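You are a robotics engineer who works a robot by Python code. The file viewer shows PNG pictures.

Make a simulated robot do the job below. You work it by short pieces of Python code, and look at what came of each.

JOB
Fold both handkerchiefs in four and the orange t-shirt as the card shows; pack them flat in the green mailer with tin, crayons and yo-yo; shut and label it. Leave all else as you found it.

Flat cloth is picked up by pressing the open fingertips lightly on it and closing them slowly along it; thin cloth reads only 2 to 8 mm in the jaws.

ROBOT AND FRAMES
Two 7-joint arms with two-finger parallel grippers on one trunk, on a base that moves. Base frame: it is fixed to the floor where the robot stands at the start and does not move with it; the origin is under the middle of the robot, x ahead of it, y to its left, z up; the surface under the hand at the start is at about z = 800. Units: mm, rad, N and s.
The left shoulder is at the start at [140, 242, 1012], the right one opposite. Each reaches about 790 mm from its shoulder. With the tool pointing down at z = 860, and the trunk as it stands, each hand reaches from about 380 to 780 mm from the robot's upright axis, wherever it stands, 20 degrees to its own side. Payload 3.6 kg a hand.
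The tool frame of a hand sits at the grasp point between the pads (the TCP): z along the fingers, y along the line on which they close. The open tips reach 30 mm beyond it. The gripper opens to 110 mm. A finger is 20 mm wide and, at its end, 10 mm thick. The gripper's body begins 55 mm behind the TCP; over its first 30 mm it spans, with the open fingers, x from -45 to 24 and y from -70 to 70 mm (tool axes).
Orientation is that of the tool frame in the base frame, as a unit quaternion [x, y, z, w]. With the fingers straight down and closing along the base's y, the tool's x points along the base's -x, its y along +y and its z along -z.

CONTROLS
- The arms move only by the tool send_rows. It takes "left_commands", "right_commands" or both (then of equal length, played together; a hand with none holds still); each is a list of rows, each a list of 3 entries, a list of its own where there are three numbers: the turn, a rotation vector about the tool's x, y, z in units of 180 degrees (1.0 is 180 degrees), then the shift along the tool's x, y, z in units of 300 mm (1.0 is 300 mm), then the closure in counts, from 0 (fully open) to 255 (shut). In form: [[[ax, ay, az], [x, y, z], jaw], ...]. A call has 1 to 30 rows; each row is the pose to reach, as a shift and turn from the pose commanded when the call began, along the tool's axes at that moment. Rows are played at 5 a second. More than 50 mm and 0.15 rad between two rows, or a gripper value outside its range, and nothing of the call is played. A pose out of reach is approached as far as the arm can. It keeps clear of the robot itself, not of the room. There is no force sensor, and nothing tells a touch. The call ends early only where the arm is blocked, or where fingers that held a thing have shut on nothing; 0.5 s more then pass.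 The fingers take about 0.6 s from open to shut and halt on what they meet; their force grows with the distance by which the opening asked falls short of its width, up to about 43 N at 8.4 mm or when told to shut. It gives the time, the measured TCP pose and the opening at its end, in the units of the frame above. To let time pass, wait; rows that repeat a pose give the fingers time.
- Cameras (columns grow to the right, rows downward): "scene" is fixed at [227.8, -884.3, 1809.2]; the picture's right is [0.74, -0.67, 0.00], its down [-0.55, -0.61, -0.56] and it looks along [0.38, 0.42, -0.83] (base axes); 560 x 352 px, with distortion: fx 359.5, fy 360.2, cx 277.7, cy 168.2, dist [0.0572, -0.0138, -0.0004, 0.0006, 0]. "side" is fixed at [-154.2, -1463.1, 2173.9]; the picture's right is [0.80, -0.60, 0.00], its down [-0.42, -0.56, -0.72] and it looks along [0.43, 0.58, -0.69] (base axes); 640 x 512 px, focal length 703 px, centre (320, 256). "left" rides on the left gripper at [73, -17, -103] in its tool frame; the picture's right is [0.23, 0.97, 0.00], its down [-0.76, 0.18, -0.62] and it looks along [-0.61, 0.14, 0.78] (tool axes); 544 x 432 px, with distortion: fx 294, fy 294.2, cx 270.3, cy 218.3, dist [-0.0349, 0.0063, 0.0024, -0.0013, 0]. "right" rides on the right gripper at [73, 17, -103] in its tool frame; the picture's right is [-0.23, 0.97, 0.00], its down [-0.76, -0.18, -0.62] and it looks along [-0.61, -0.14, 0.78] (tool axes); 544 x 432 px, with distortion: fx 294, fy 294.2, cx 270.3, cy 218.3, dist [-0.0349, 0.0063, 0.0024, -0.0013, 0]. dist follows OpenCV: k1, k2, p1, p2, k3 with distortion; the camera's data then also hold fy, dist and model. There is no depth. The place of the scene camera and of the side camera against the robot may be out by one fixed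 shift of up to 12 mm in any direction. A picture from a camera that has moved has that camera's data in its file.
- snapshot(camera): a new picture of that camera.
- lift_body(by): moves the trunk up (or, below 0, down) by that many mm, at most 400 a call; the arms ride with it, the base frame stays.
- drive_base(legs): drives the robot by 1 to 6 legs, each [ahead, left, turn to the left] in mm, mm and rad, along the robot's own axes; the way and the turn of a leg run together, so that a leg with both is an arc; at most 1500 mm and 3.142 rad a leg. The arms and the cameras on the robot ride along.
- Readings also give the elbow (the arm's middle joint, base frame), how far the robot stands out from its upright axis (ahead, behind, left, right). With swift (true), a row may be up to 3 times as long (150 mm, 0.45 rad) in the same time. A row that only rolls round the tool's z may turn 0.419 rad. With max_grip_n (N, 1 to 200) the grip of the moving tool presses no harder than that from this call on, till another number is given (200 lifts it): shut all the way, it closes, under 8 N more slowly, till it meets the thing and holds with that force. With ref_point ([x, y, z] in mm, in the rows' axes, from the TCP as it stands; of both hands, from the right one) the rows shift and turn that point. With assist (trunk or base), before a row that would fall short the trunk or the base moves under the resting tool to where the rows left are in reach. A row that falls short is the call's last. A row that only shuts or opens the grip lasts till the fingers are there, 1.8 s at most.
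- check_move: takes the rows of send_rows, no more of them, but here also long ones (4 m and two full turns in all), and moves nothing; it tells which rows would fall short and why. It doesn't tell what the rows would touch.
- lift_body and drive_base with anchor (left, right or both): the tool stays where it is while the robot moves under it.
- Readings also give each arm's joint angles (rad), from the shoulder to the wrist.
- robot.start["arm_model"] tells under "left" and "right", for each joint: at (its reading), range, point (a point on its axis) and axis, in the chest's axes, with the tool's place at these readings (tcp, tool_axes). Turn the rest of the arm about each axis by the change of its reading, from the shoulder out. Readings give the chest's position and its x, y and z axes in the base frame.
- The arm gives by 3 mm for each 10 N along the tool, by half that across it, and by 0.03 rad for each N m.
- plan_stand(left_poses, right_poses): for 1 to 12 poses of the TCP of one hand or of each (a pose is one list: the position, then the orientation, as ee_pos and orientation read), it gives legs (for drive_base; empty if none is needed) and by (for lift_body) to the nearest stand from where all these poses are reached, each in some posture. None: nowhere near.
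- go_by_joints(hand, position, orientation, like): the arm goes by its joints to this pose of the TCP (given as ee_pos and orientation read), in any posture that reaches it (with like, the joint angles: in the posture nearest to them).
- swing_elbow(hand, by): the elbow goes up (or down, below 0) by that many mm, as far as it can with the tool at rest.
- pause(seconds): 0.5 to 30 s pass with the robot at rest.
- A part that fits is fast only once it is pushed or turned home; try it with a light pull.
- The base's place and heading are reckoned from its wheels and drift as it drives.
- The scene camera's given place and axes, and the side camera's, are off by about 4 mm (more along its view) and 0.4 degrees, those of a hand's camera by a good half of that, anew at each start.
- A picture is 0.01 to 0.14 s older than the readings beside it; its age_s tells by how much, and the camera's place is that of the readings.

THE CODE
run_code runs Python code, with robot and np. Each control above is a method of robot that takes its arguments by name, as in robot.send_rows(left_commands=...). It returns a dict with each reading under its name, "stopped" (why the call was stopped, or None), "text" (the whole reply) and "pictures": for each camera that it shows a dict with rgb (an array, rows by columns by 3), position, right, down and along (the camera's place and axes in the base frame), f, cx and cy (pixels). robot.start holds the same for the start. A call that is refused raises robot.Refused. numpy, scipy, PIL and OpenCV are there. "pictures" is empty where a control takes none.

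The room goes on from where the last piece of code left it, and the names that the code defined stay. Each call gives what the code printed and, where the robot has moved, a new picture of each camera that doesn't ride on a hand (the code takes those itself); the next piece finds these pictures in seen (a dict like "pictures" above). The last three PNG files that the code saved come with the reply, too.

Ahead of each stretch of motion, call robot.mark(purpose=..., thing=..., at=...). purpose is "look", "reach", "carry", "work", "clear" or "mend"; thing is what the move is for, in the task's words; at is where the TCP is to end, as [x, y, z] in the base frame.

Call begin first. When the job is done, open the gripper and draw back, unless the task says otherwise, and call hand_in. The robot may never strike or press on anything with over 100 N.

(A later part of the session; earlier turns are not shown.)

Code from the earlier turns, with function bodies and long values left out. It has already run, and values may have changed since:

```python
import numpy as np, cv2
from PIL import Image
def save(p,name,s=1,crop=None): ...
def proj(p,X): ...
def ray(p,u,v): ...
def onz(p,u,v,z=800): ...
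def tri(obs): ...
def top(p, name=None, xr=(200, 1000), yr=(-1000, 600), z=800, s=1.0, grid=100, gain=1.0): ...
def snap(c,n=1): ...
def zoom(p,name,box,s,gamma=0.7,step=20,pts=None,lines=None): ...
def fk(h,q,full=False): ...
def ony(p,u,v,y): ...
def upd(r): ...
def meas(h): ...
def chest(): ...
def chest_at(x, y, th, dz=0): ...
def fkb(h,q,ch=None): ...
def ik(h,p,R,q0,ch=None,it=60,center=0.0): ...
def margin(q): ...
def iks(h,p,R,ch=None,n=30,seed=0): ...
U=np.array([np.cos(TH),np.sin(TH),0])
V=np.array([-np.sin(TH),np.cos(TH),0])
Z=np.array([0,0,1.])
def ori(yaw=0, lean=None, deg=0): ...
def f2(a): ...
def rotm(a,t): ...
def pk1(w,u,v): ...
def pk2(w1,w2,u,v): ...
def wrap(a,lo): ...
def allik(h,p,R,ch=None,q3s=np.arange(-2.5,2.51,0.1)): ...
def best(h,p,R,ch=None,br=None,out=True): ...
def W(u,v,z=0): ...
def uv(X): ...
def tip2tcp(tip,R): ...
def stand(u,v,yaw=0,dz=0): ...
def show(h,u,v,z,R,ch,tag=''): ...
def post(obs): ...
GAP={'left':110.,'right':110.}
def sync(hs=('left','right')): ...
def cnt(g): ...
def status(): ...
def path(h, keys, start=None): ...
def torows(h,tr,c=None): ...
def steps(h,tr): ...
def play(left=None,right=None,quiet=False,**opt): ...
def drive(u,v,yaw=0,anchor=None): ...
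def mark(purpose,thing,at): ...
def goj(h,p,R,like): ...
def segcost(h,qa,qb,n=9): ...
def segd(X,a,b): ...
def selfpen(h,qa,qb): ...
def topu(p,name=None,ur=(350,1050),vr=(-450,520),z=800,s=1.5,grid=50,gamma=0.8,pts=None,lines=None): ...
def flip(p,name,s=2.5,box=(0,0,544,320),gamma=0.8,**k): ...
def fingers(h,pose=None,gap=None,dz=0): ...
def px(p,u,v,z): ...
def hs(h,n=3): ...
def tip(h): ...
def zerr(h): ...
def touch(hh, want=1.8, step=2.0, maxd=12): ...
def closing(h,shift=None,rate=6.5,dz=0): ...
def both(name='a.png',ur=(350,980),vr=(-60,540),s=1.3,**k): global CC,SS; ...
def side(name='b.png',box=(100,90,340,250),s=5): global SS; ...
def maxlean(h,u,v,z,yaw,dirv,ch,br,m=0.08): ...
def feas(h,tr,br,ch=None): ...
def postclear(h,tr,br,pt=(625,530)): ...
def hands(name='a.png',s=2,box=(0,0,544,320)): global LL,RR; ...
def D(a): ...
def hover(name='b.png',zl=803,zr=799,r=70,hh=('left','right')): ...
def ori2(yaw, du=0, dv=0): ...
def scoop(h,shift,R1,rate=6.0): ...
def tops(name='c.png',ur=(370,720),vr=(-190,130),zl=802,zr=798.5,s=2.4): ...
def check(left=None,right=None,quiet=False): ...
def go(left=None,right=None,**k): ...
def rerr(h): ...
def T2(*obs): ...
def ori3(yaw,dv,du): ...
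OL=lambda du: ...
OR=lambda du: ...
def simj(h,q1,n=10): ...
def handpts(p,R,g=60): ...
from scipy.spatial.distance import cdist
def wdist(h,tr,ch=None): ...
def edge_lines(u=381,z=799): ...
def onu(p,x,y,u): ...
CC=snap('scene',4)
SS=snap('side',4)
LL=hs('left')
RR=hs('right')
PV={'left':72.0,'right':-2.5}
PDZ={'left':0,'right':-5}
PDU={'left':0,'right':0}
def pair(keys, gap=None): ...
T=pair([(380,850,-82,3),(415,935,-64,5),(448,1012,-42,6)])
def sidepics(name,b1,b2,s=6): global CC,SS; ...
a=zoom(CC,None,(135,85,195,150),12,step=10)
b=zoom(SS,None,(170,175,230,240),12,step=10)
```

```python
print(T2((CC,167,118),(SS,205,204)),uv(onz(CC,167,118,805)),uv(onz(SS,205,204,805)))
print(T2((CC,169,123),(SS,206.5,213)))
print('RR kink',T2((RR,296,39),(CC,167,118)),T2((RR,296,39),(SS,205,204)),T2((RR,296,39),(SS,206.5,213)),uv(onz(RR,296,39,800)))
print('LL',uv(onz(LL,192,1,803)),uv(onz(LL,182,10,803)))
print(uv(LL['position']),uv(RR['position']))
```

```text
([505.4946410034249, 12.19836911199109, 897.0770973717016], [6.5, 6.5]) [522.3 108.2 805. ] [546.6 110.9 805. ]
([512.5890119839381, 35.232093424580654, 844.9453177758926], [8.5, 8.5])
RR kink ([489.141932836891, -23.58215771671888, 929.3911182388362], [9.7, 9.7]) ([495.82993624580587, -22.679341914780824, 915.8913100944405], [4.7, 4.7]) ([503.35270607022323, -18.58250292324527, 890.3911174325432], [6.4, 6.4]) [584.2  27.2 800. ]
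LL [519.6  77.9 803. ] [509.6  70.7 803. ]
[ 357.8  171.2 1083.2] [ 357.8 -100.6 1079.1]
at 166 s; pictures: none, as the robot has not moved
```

```python
mark('work','blue handkerchief',tip2tcp(W(478,72,1045),OL(-30)))
T=pair([(478,1045,-30,3)])
go(**T)
sidepics('a.png',(110,60,200,160),(150,150,240,250),s=8)
hands('b.png',s=1.5,box=(0,0,544,320))
```

```text
l uv [ 463.2   78.  1070.4] tip [ 477.8   71.6 1045. ] err [-0.2 -0.3 -0. ] 0.004 gap 2.2 q [2.32, 0.39, -1.42, 1.51, 2.1, -1.78, 0.09] el [ 248.4  361.  1131.9]
r uv [ 463.1   -9.  1065.6] tip [ 477.8   -2.6 1040.2] err [-0.2 -0.2  0.2] 0.004 gap 2.2 q [2.06, 0.27, -1.06, 1.49, 2.01, -2.15, 0.25] el [ 274.8 -274.1 1071. ]
base [-166.    28.9] 0.1 chest [ -44.4   27.5 1017.3] t 167.0 stopped None
at 168 s; pictures: scene, side, a.png, b.png
```

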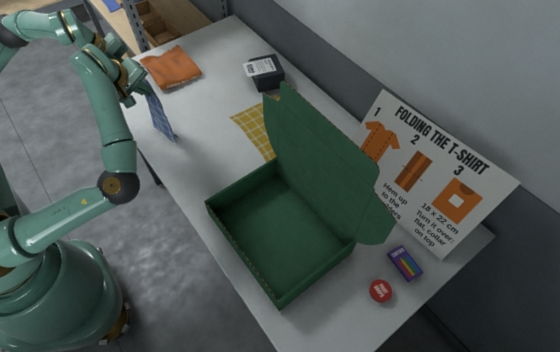

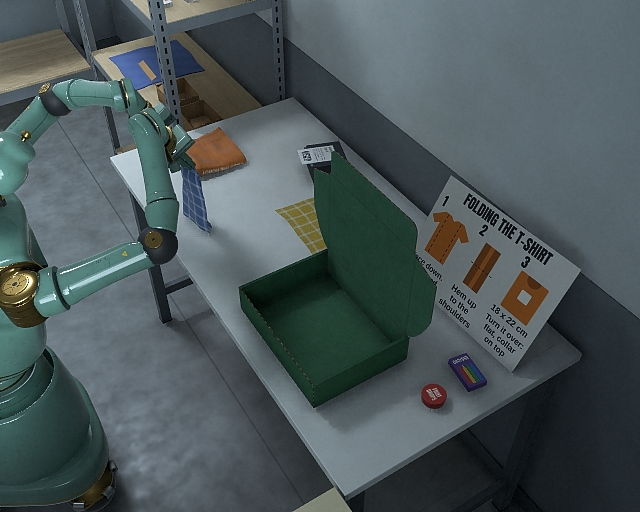

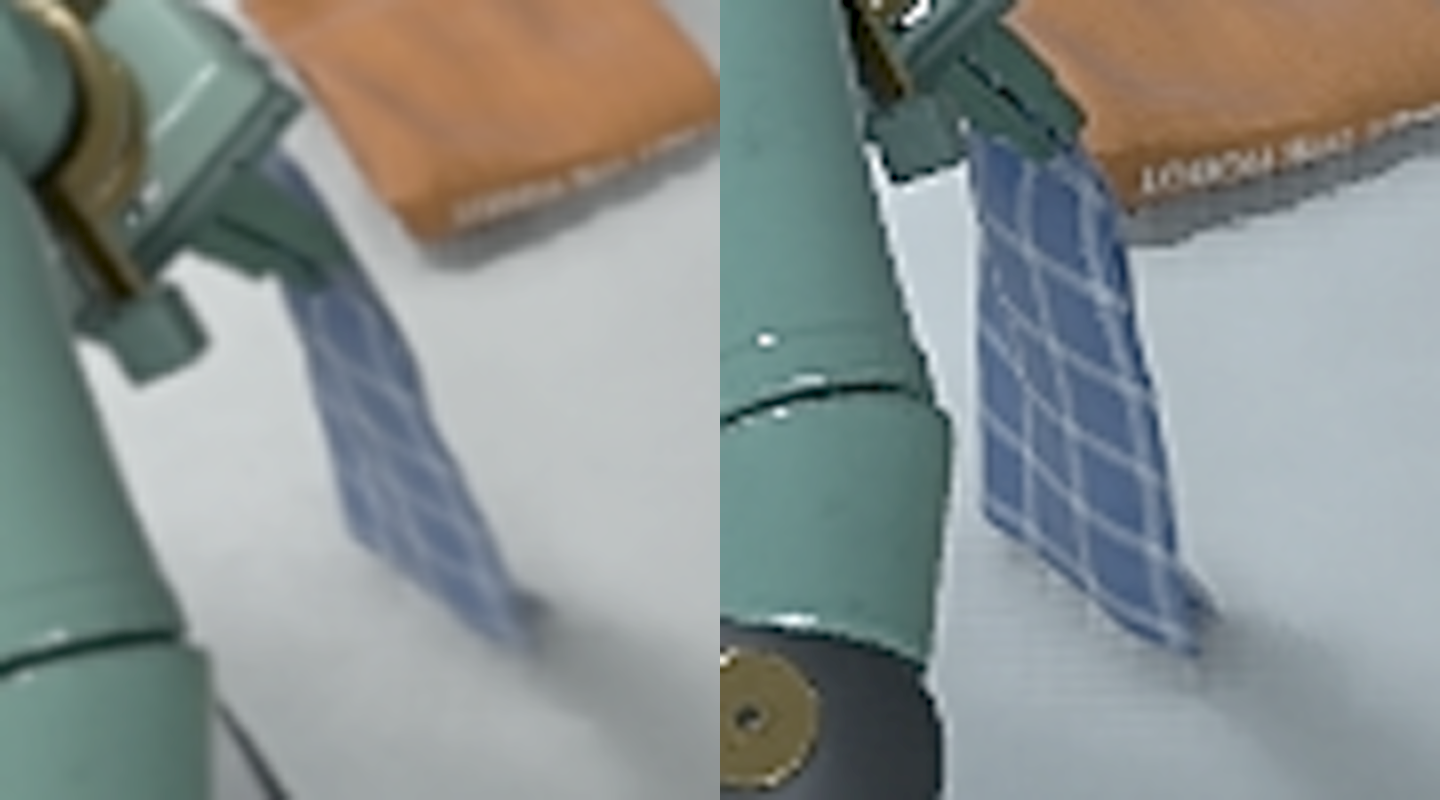

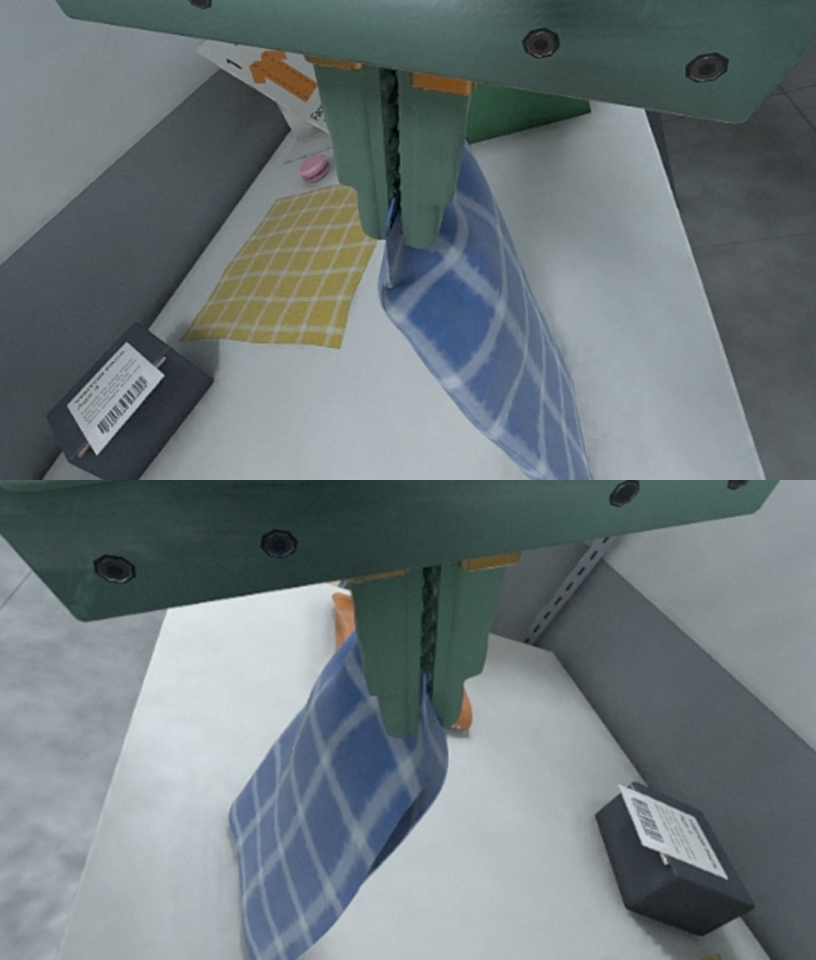

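```python
for z in (800,810,820):
    print(z,'free',uv(onz(CC,175.5,141,z)),uv(onz(SS,209.5,232,z)),'free2',uv(onz(CC,177,136,z)),uv(onz(SS,212,227,z)),'crease',uv(onz(CC,153.5,127,z)),uv(onz(SS,183,214.5,z)))
zoom(RR,'a.png',(260,0,440,160),5,step=10)
```

```text
800 free [496.5  -2.7 800. ] [505.3  -6.3 800. ] free2 [511.7  14.4 800. ] [521.    9.8 800. ] crease [463.9 102.9 800. ] [471.7 106.8 800. ]
810 free [494.6 -11.2 810. ] [501.4 -16.9 810. ] free2 [509.7   5.8 810. ] [517.  -1. 810.] crease [462.3  93.3 810. ] [468.1  95.3 810. ]
820 free [492.7 -19.7 820. ] [497.6 -27.6 820. ] free2 [507.6  -2.9 820. ] [513.1 -11.8 820. ] crease [460.7  83.8 820. ] [464.5  83.8 820. ]
at 168 s; pictures: a.png
```

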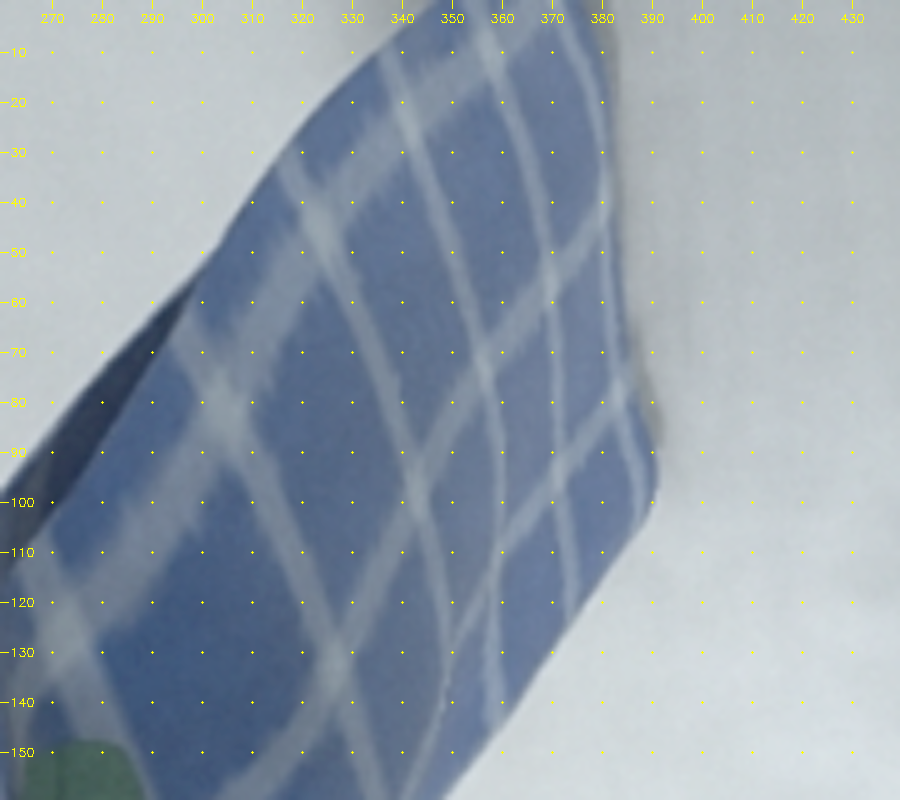

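```python
mark('work','blue handkerchief',tip2tcp(W(362,72,935),OL(-25)))
T=pair([(520,1058,-28,2),(548,1054,-28,3),(535,1042,-30,2),(480,1014,-34,4),(420,986,-36,4),(372,962,-34,4),(362,935,-25,3)])
go(**T)
both('a.png',ur=(300,600),vr=(-100,180),s=2.4,grid=20)
hands('b.png',s=1.5,box=(0,0,544,320))
```

```text
l uv [349.7  77.9 961.7] tip [362.1  71.7 935.1] err [ 0.1 -0.4  0.1] 0.002 gap 2.2 q [2.27, 0.54, -1.54, 2.08, 2.01, -1.66, 0.47] el [ 239.8  404.5 1110. ]
r uv [348.8  -8.6 956.7] tip [361.2  -2.3 930.1] err [-0.8  0.1  0.1] 0.003 gap 2.2 q [1.94, 0.44, -1.21, 2.07, 2.04, -2.08, 0.66] el [ 267.1 -321.8 1029.9]
base [-166.    28.9] 0.1 chest [ -44.6   27.6 1017.7] t 173.0 stopped None
at 173 s; pictures: scene, side, a.png, b.png
```

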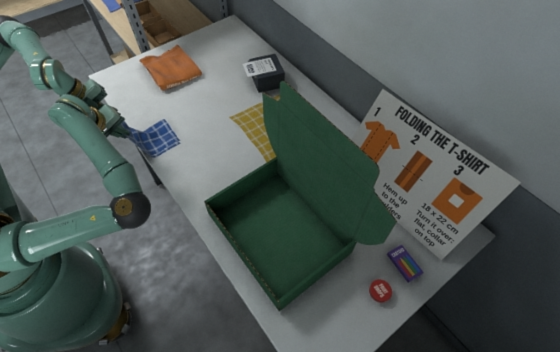

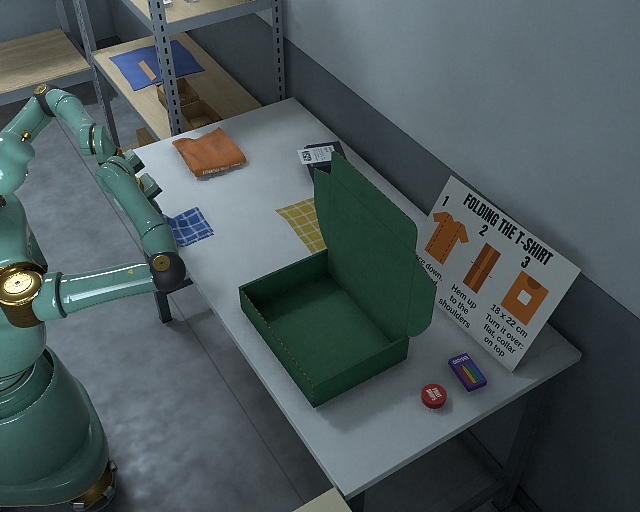

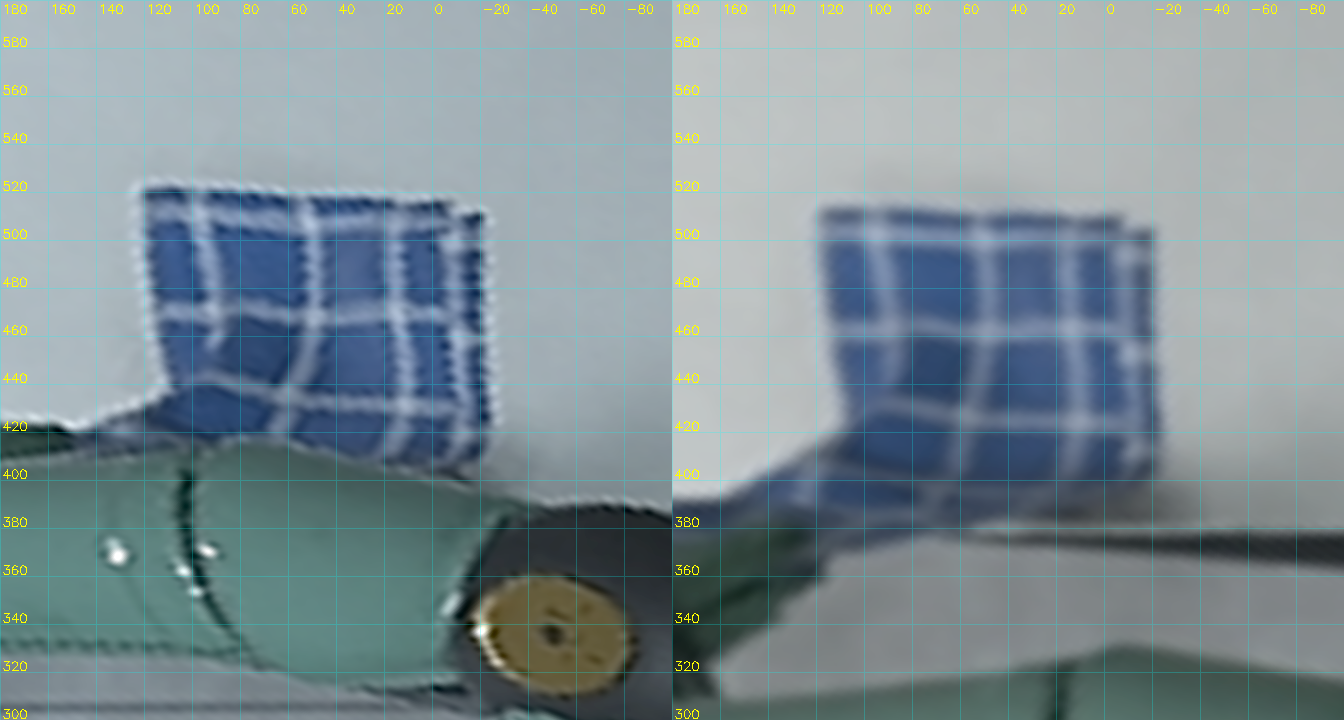

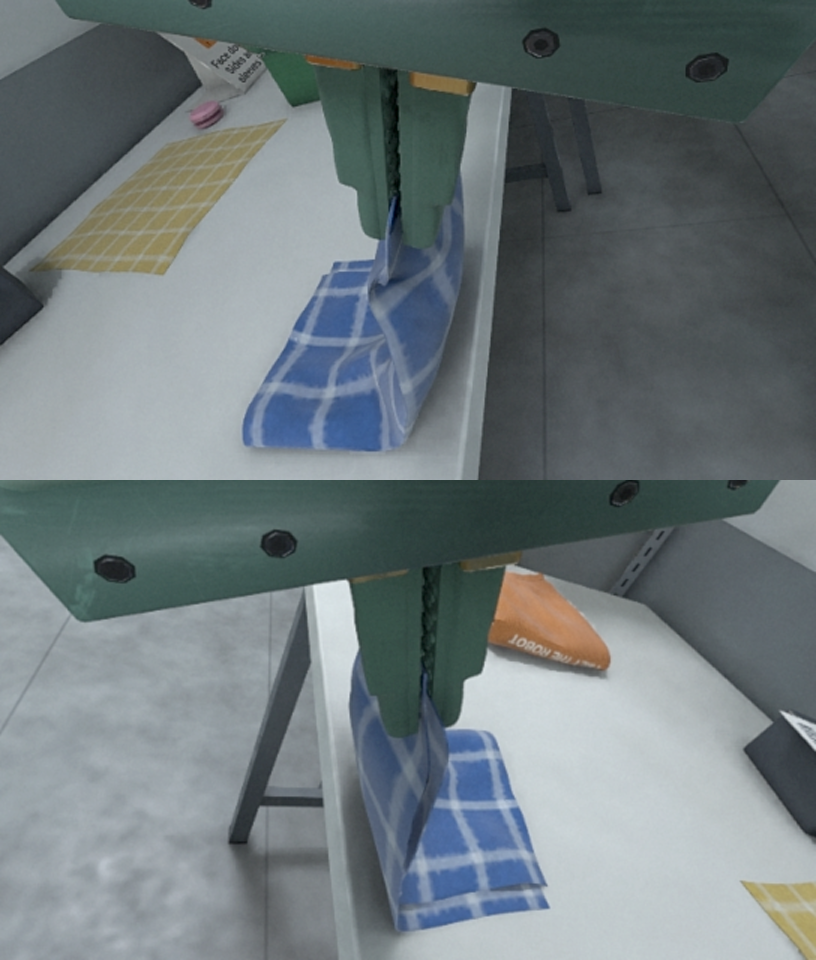

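```python
tops('c.png',ur=(360,560),vr=(-60,140),zl=803,zr=797,s=3.2)
mark('work','blue handkerchief',tip2tcp(W(478,72,830),OL(10)))
T=pair([(347,905,-25,3),(385,895,-12,4),(430,880,-2,3),(465,852,6,3),(478,830,10,2)])
go(**T)
hands('b.png',s=1.8,box=(60,0,484,280))
hover('a.png',zl=804,zr=798,r=80)
```

```text
l uv [483.7  78.1 858.4] tip [478.7  71.8 829.5] err [ 0.6 -0.2 -0.5] 0.006 gap 2.2 q [1.97, 0.18, -1.56, 0.93, 2.5, -1.94, -0.16] el [ 285.5  293.9 1028.1]
r uv [482.2  -8.7 853.8] tip [477.1  -2.5 824.9] err [-0.9  0.  -0.1] 0.005 gap 2.2 q [1.8, 0.1, -1.19, 0.9, 2.29, -2.19, 0.01] el [ 285.2 -218.9  985.8]
base [-166.    28.9] 0.1 chest [ -44.5   27.5 1018. ] t 176.5 stopped None
at 177 s; pictures: scene, side, c.png, b.png, a.png
```

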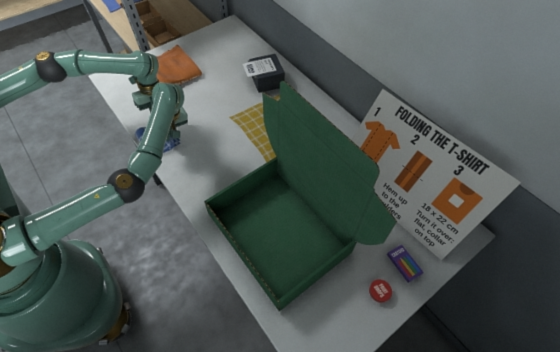

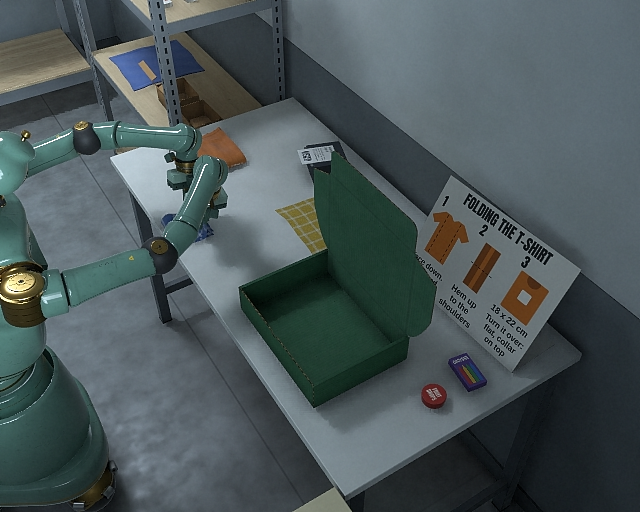

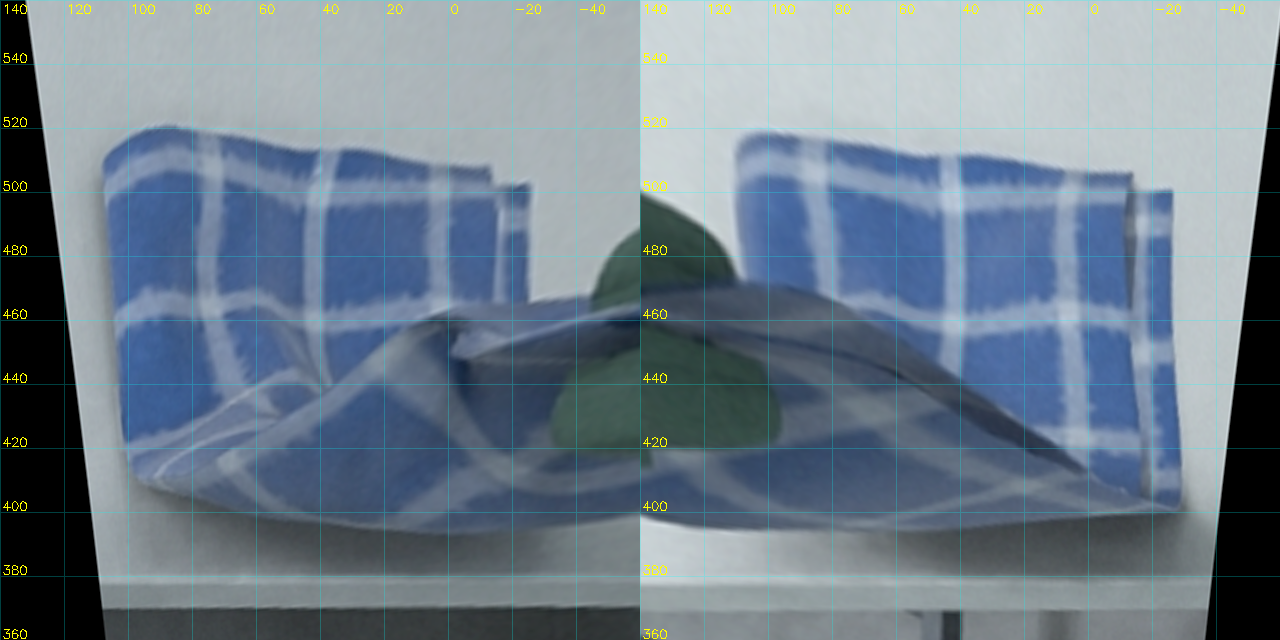

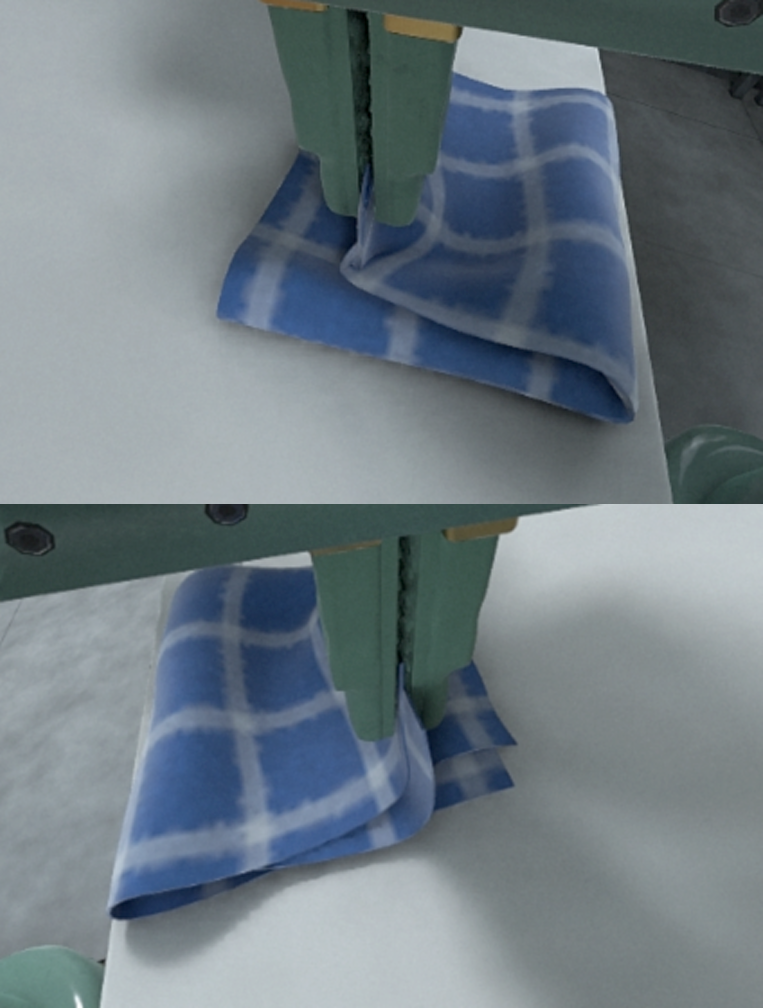

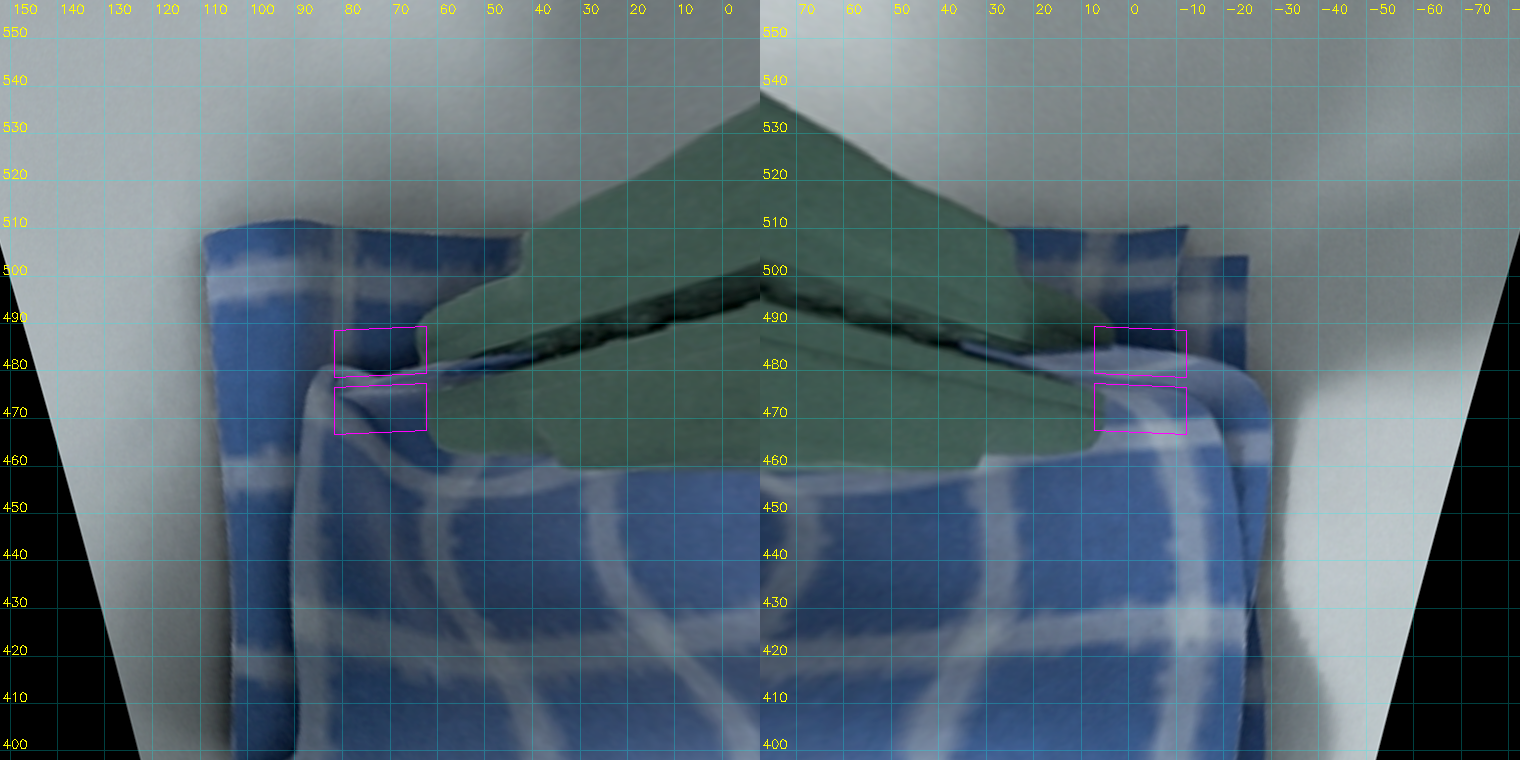

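```python
PV={'left':80.0,'right':5.0}
mark('work','blue handkerchief',tip2tcp(W(484,80,815),OL(10)))
go(**pair([(484,815,10,3)]),quiet=True)
GAP['left']=GAP['right']=13
mark('clear','blue handkerchief',tip2tcp(W(505,80,880),OL(-8)))
go(**pair([(486,815,10,1,16),(496,816,6,3,26),(508,830,0,2,26),(500,885,-10,3,30)]))
hands('b.png',s=1.8,box=(60,0,484,280))
tops('c.png',ur=(340,540),vr=(-60,140),zl=806,zr=801,s=3.2)
```

```text
l uv [495.4  86.2 914.4] tip [500.5  80.  885.5] err [ 0.5 -0.   0.5] 0.002 gap 28.5 q [2.08, 0.33, -1.55, 1.28, 2.19, -1.7, -0.11] el [ 274.1  343.1 1061.1]
r uv [495.1  -1.4 908.1] tip [500.2   4.8 879.2] err [ 0.2 -0.1 -0.8] 0.003 gap 29.1 q [1.85, 0.2, -1.17, 1.23, 2.01, -2.01, 0.05] el [ 285.1 -251.1 1001.1]
base [-165.9   29. ] 0.1 chest [ -43.7   27.7 1017. ] t 180.0 stopped None
at 180 s; pictures: scene, side, b.png, c.png
```

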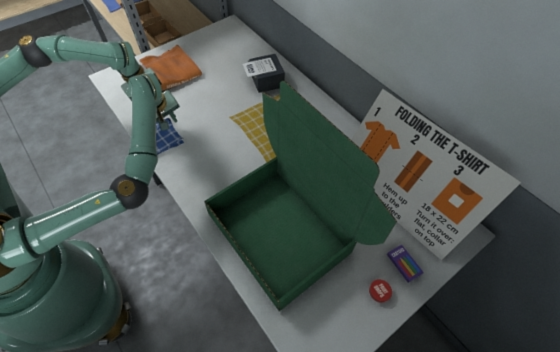

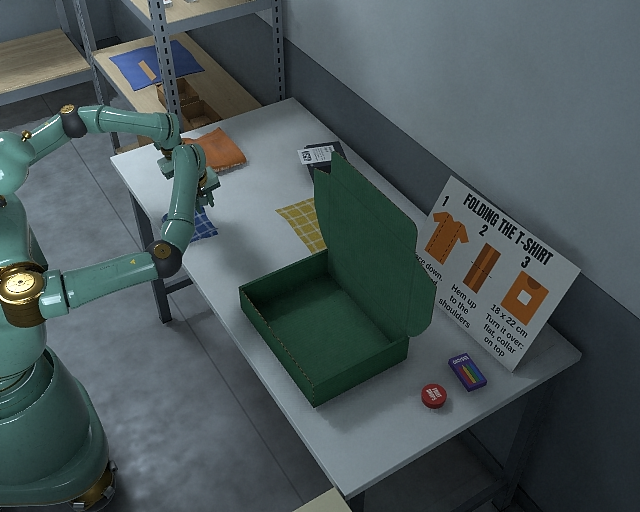

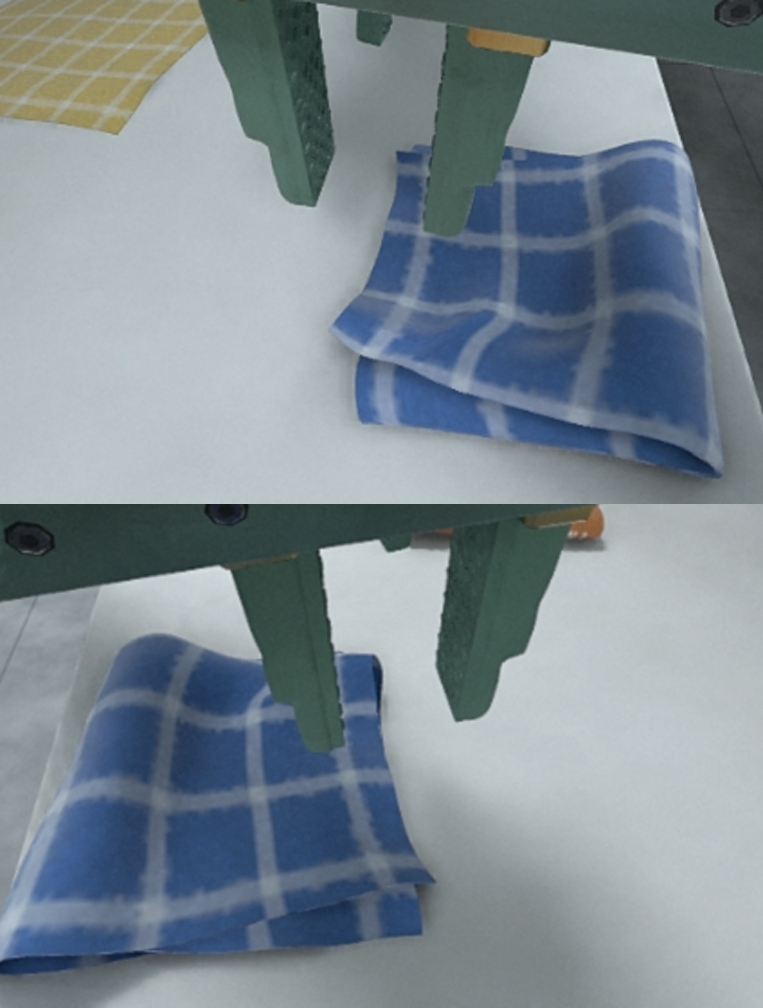

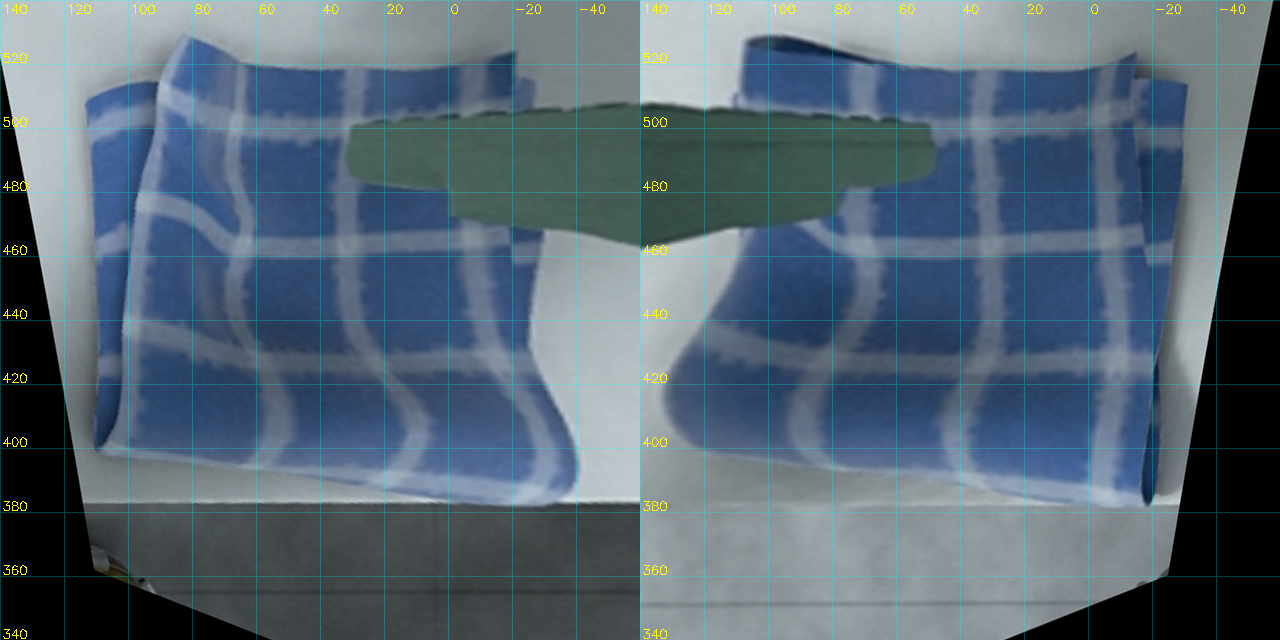

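```python
PV={'left':80.0,'right':4.0}
mark('reach','blue handkerchief',tip2tcp(W(455,80,808),OL(0)))
go(**pair([(462,845,-3,3,30),(455,810,0,3,30)]),quiet=True)
print(zerr('left'),zerr('right'))
touch(['left','right'],want=1.6,step=2.0,maxd=10)
status()
hands('b.png',s=1.8,box=(60,0,484,280))
```

```text
-0.0 0.4
{'left': (808.0, -0.0), 'right': (803.0, -0.8)}
{'left': (806.0, 0.5), 'right': (801.0, 0.3)}
{'left': (804.0, 0.5), 'right': (799.0, 2.0)}
{'left': (802.0, 2.3), 'right': (799.0, 2.0)}
l uv [455.3  85.8 833.6] tip [455.4  79.6 804.3] err [ 0.3 -0.4  2.3] 0.004 gap 28.5 q [1.95, 0.37, -1.59, 1.37, 2.21, -1.66, -0.07] el [ 276.4  353.4 1020. ]
r uv [455.1  -2.2 830.3] tip [455.    4.1 801. ] err [ 0.1 -0.   2. ] 0.005 gap 29.1 q [1.71, 0.25, -1.22, 1.31, 2.07, -1.99, 0.1] el [ 278.  -263.8  958.1]
base [-166.    28.9] 0.1 chest [ -44.7   27.6 1017.2] t 184.2 stopped None
at 184 s; pictures: scene, side, b.png
```

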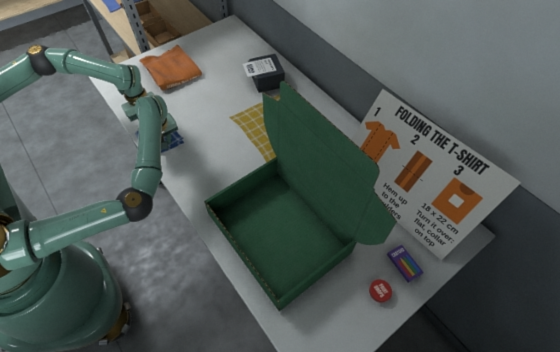

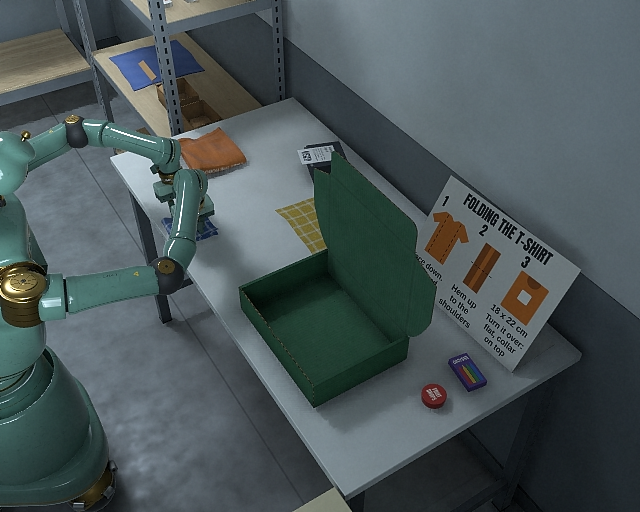

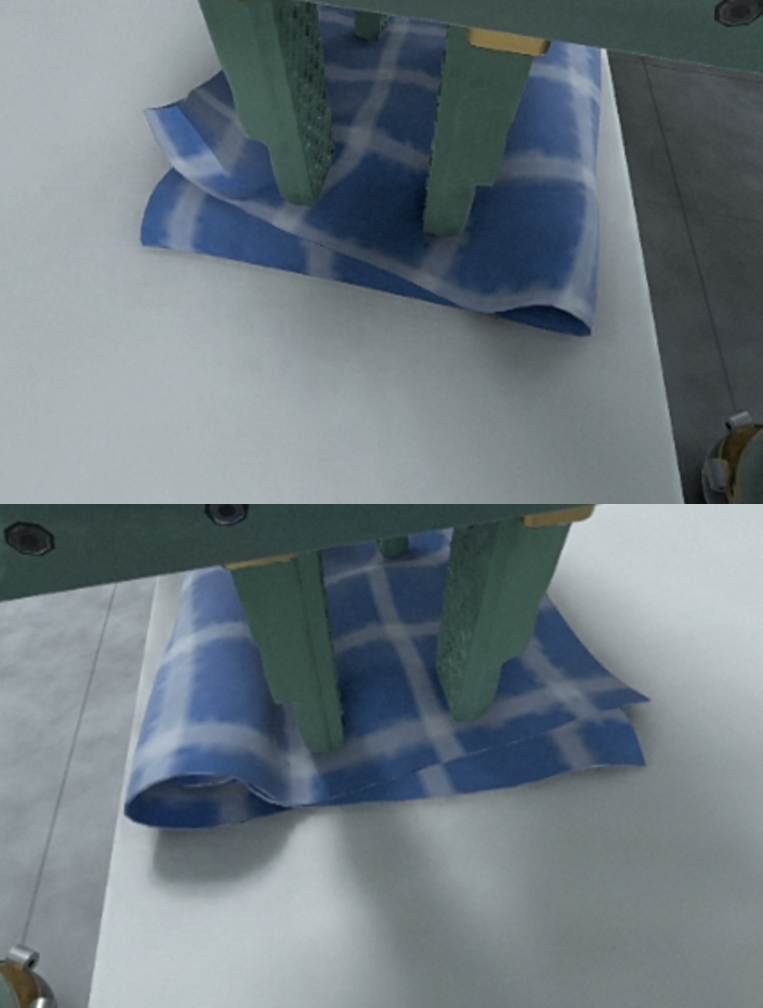

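```python
mark('work','blue handkerchief',tip2tcp(W(413,115,802),OL(0)))
go(left=path('left',[(tip('left')-43*U+35*V,None,None,6)]),right=path('right',[(tip('right')-39*U+35*V,None,None,6)]))
mark('clear','blue handkerchief',tip2tcp(W(425,115,880),OL(0)))
go(left=path('left',[(tip('left')+20*Z,None,None,2),(tip('left')+80*Z+15*U,None,None,3)]),right=path('right',[(tip('right')+20*Z,None,None,2),(tip('right')+80*Z+15*U,None,None,3)]),quiet=True)
hands('b.png',s=1.8,box=(60,0,484,280))
tops('c.png',ur=(320,520),vr=(-30,170),zl=806,zr=801,s=3.2)
both('a.png',ur=(360,1000),vr=(-420,180),s=1.1)
```

```text
l uv [412.1 119.9 833.9] tip [412.4 113.6 804.6] err [ 0.1 -1.4  2.6] 0.009 gap 28.5 q [1.96, 0.54, -1.6, 1.65, 2.18, -1.64, 0.02] el [ 256.9  404.8 1022. ]
r uv [416.   32.4 830.4] tip [415.9  38.7 801.1] err [-0.  -0.4  2.1] 0.006 gap 29.1 q [1.72, 0.22, -1.26, 1.45, 2.06, -1.96, 0.26] el [ 279.3 -255.6  958.1]
base [-166.    28.9] 0.1 chest [ -44.6   27.3 1017.1] t 185.9 stopped None
at 187 s; pictures: scene, side, b.png, c.png, a.png
```

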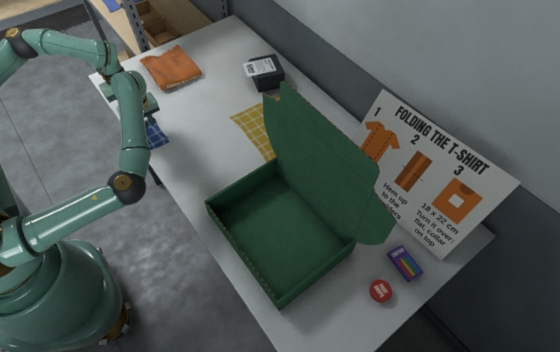

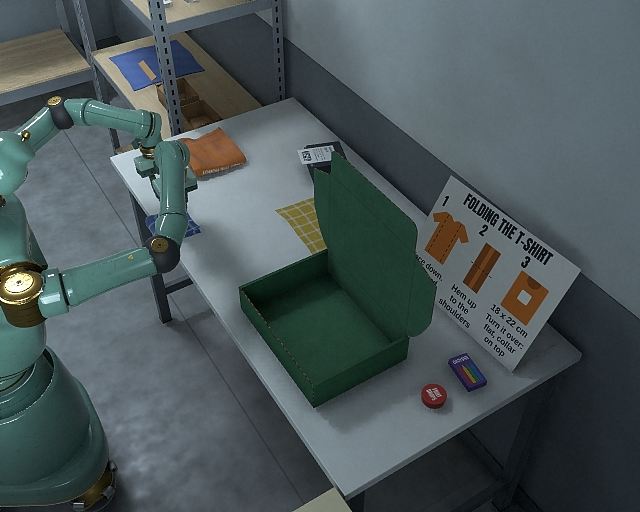

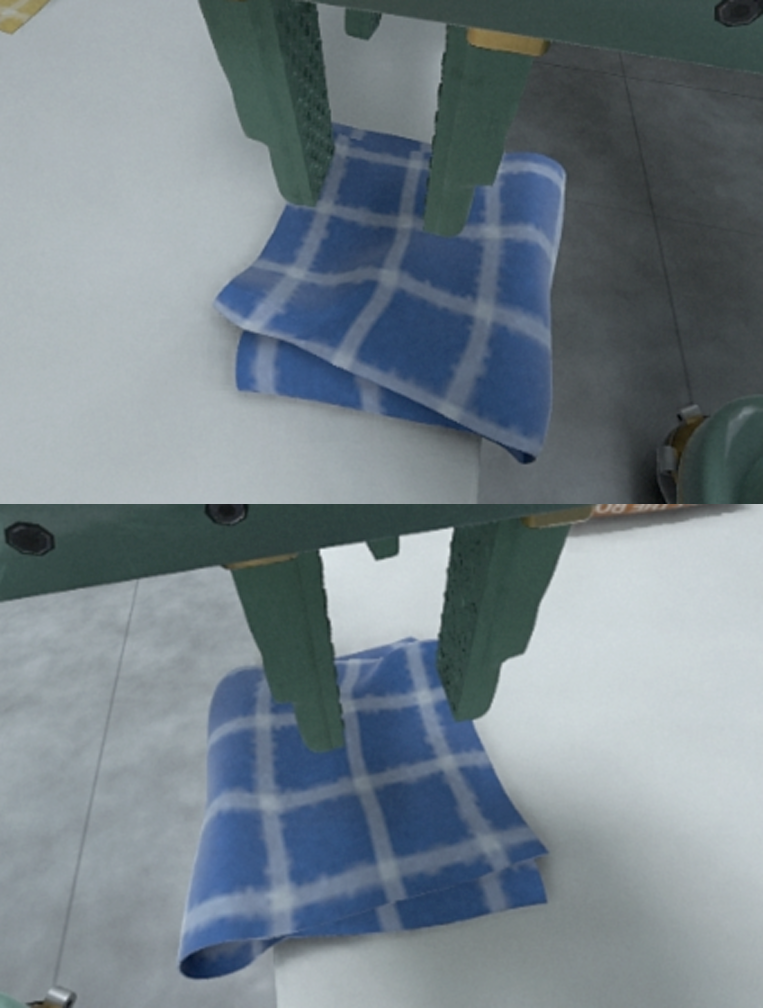

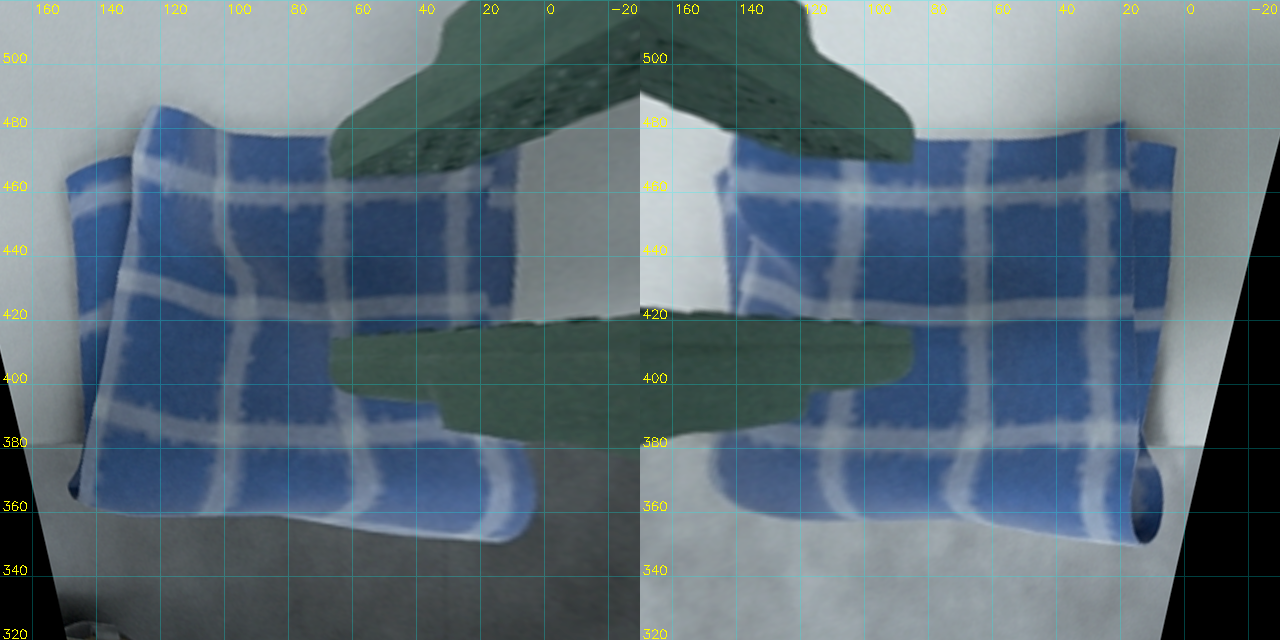

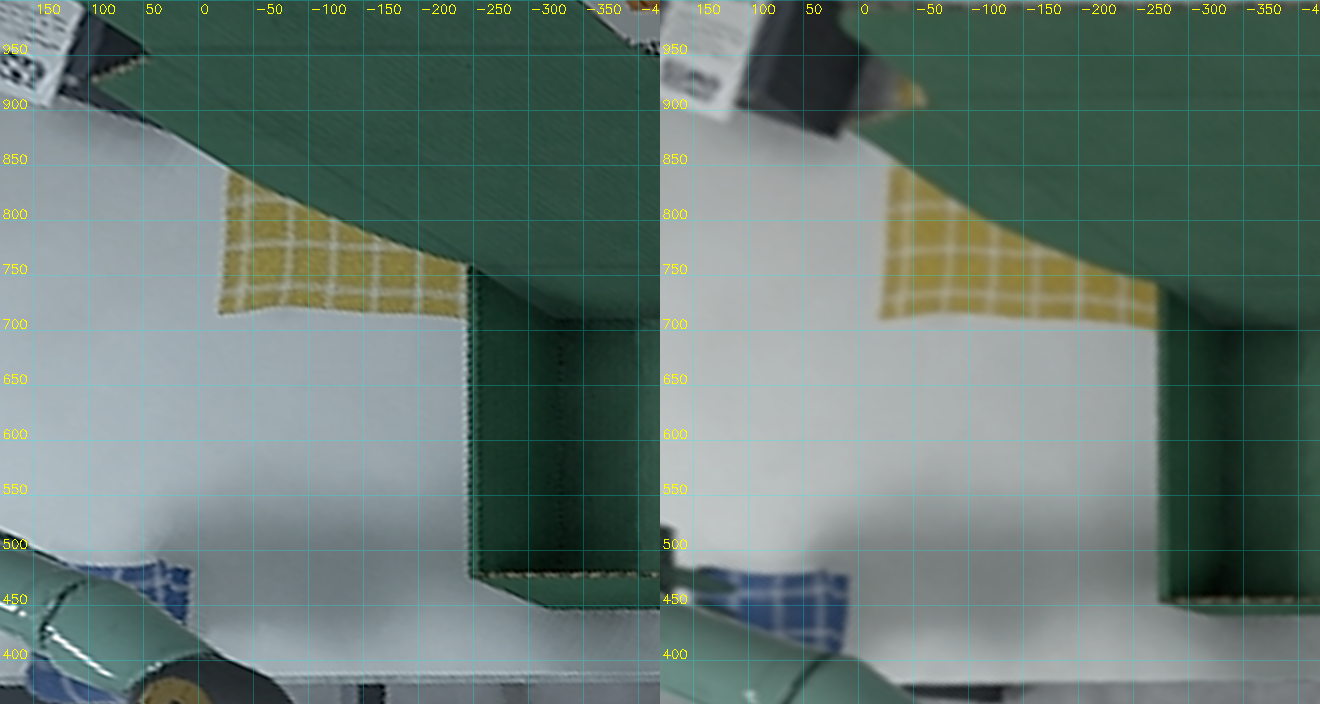

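```python
off=W(40,-170,0)-W(-166,29,0)
mark('reach','yellow handkerchief',tip2tcp(W(720,-153,865),ori2(0,-6,0)))
tl=path('left',[(W(470,110,885),ori2(-55,-3,6),60,5),(W(720,-153,865)-off,ori2(0,-6,0),100,7)])
tr=path('right',[(W(390,-60,915),ori2(55,0,-6),40,5),(W(530,-370,950)-off,ori2(0,0,0),50,7)])
print([int(cdist(handpts(a[0],a[1].as_matrix(),a[2]),handpts(b[0],b[1].as_matrix(),b[2])).min()) for a,b in zip(tl,tr)])
go(left=tl,right=tr)
```

```text
[27, 34, 45, 58, 73, 92, 104, 109, 115, 115, 115, 117]
l uv [510.7  45.7 893.9] tip [513.8  45.7 864.1] err [-0.2 -0.3 -0.9] 0.001 gap 99.5 q [2.23, -0.02, -1.97, 0.89, 2.5, -1.68, 1.34] el [ 273.2  237.6 1096.9]
r uv [ 324.  -170.9  980.1] tip [ 324.  -170.8  950.1] err [0.  0.1 0.1] 0.004 gap 48.7 q [2.47, 0.8, -1.74, 1.95, 2.69, -2.03, 1.8] el [ 176.2 -419.1 1134. ]
base [-166.    28.9] 0.1 chest [ -44.5   28.  1018.3] t 190.4 stopped None
at 190 s; pictures: scene, side
```

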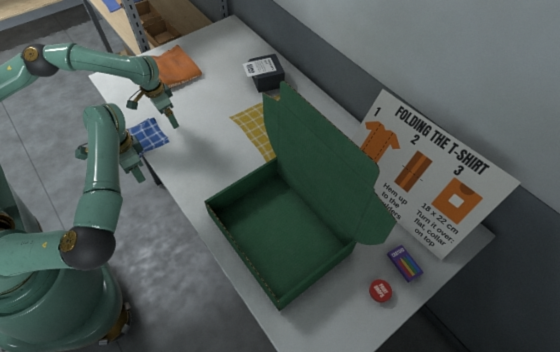

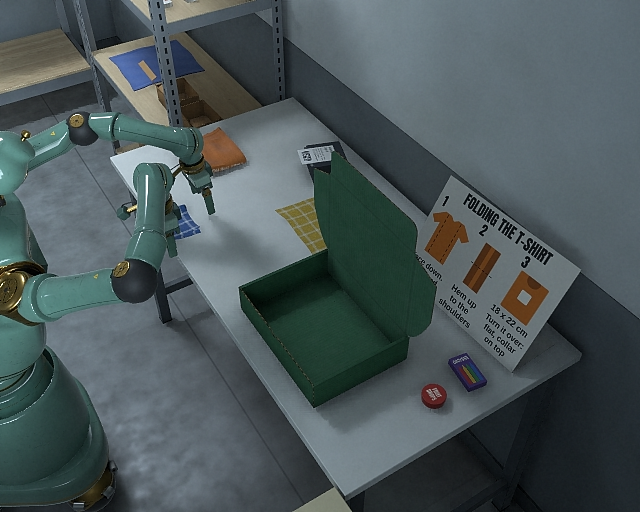

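```python
drive(40,-170)
LL=hs('left');RR=hs('right')
topu(LL,'a.png',ur=(620,1000),vr=(-380,20),z=801,s=2.6,grid=20,lines=[uv(np.array(l)) for l in fingers('left') if len(l)==5])
Image.fromarray(np.hstack([zoom(LL,None,(0,0,544,432),1.3,step=0),zoom(RR,None,(0,0,544,432),1.3,step=0)])).save('b.png')
```

```text
l uv [ 722.8 -161.2  894.8] tip [ 726.  -161.2  865. ] err [0. 0. 0.] 0.0 gap 99.5 q [2.22, -0.02, -1.97, 0.88, 2.5, -1.68, 1.33] el [ 485.9   32.3 1096.9]
r uv [ 533.8 -376.2  979.8] tip [ 533.8 -376.1  949.8] err [0. 0. 0.] 0.0 gap 48.7 q [2.47, 0.8, -1.74, 1.94, 2.69, -2.03, 1.8] el [ 384.7 -622.7 1134. ]
base [  42. -174.] -0.4 chest [ 166.3 -175.2 1018.5] t 194.7 stopped None
at 195 s; pictures: scene, side, a.png, b.png
```

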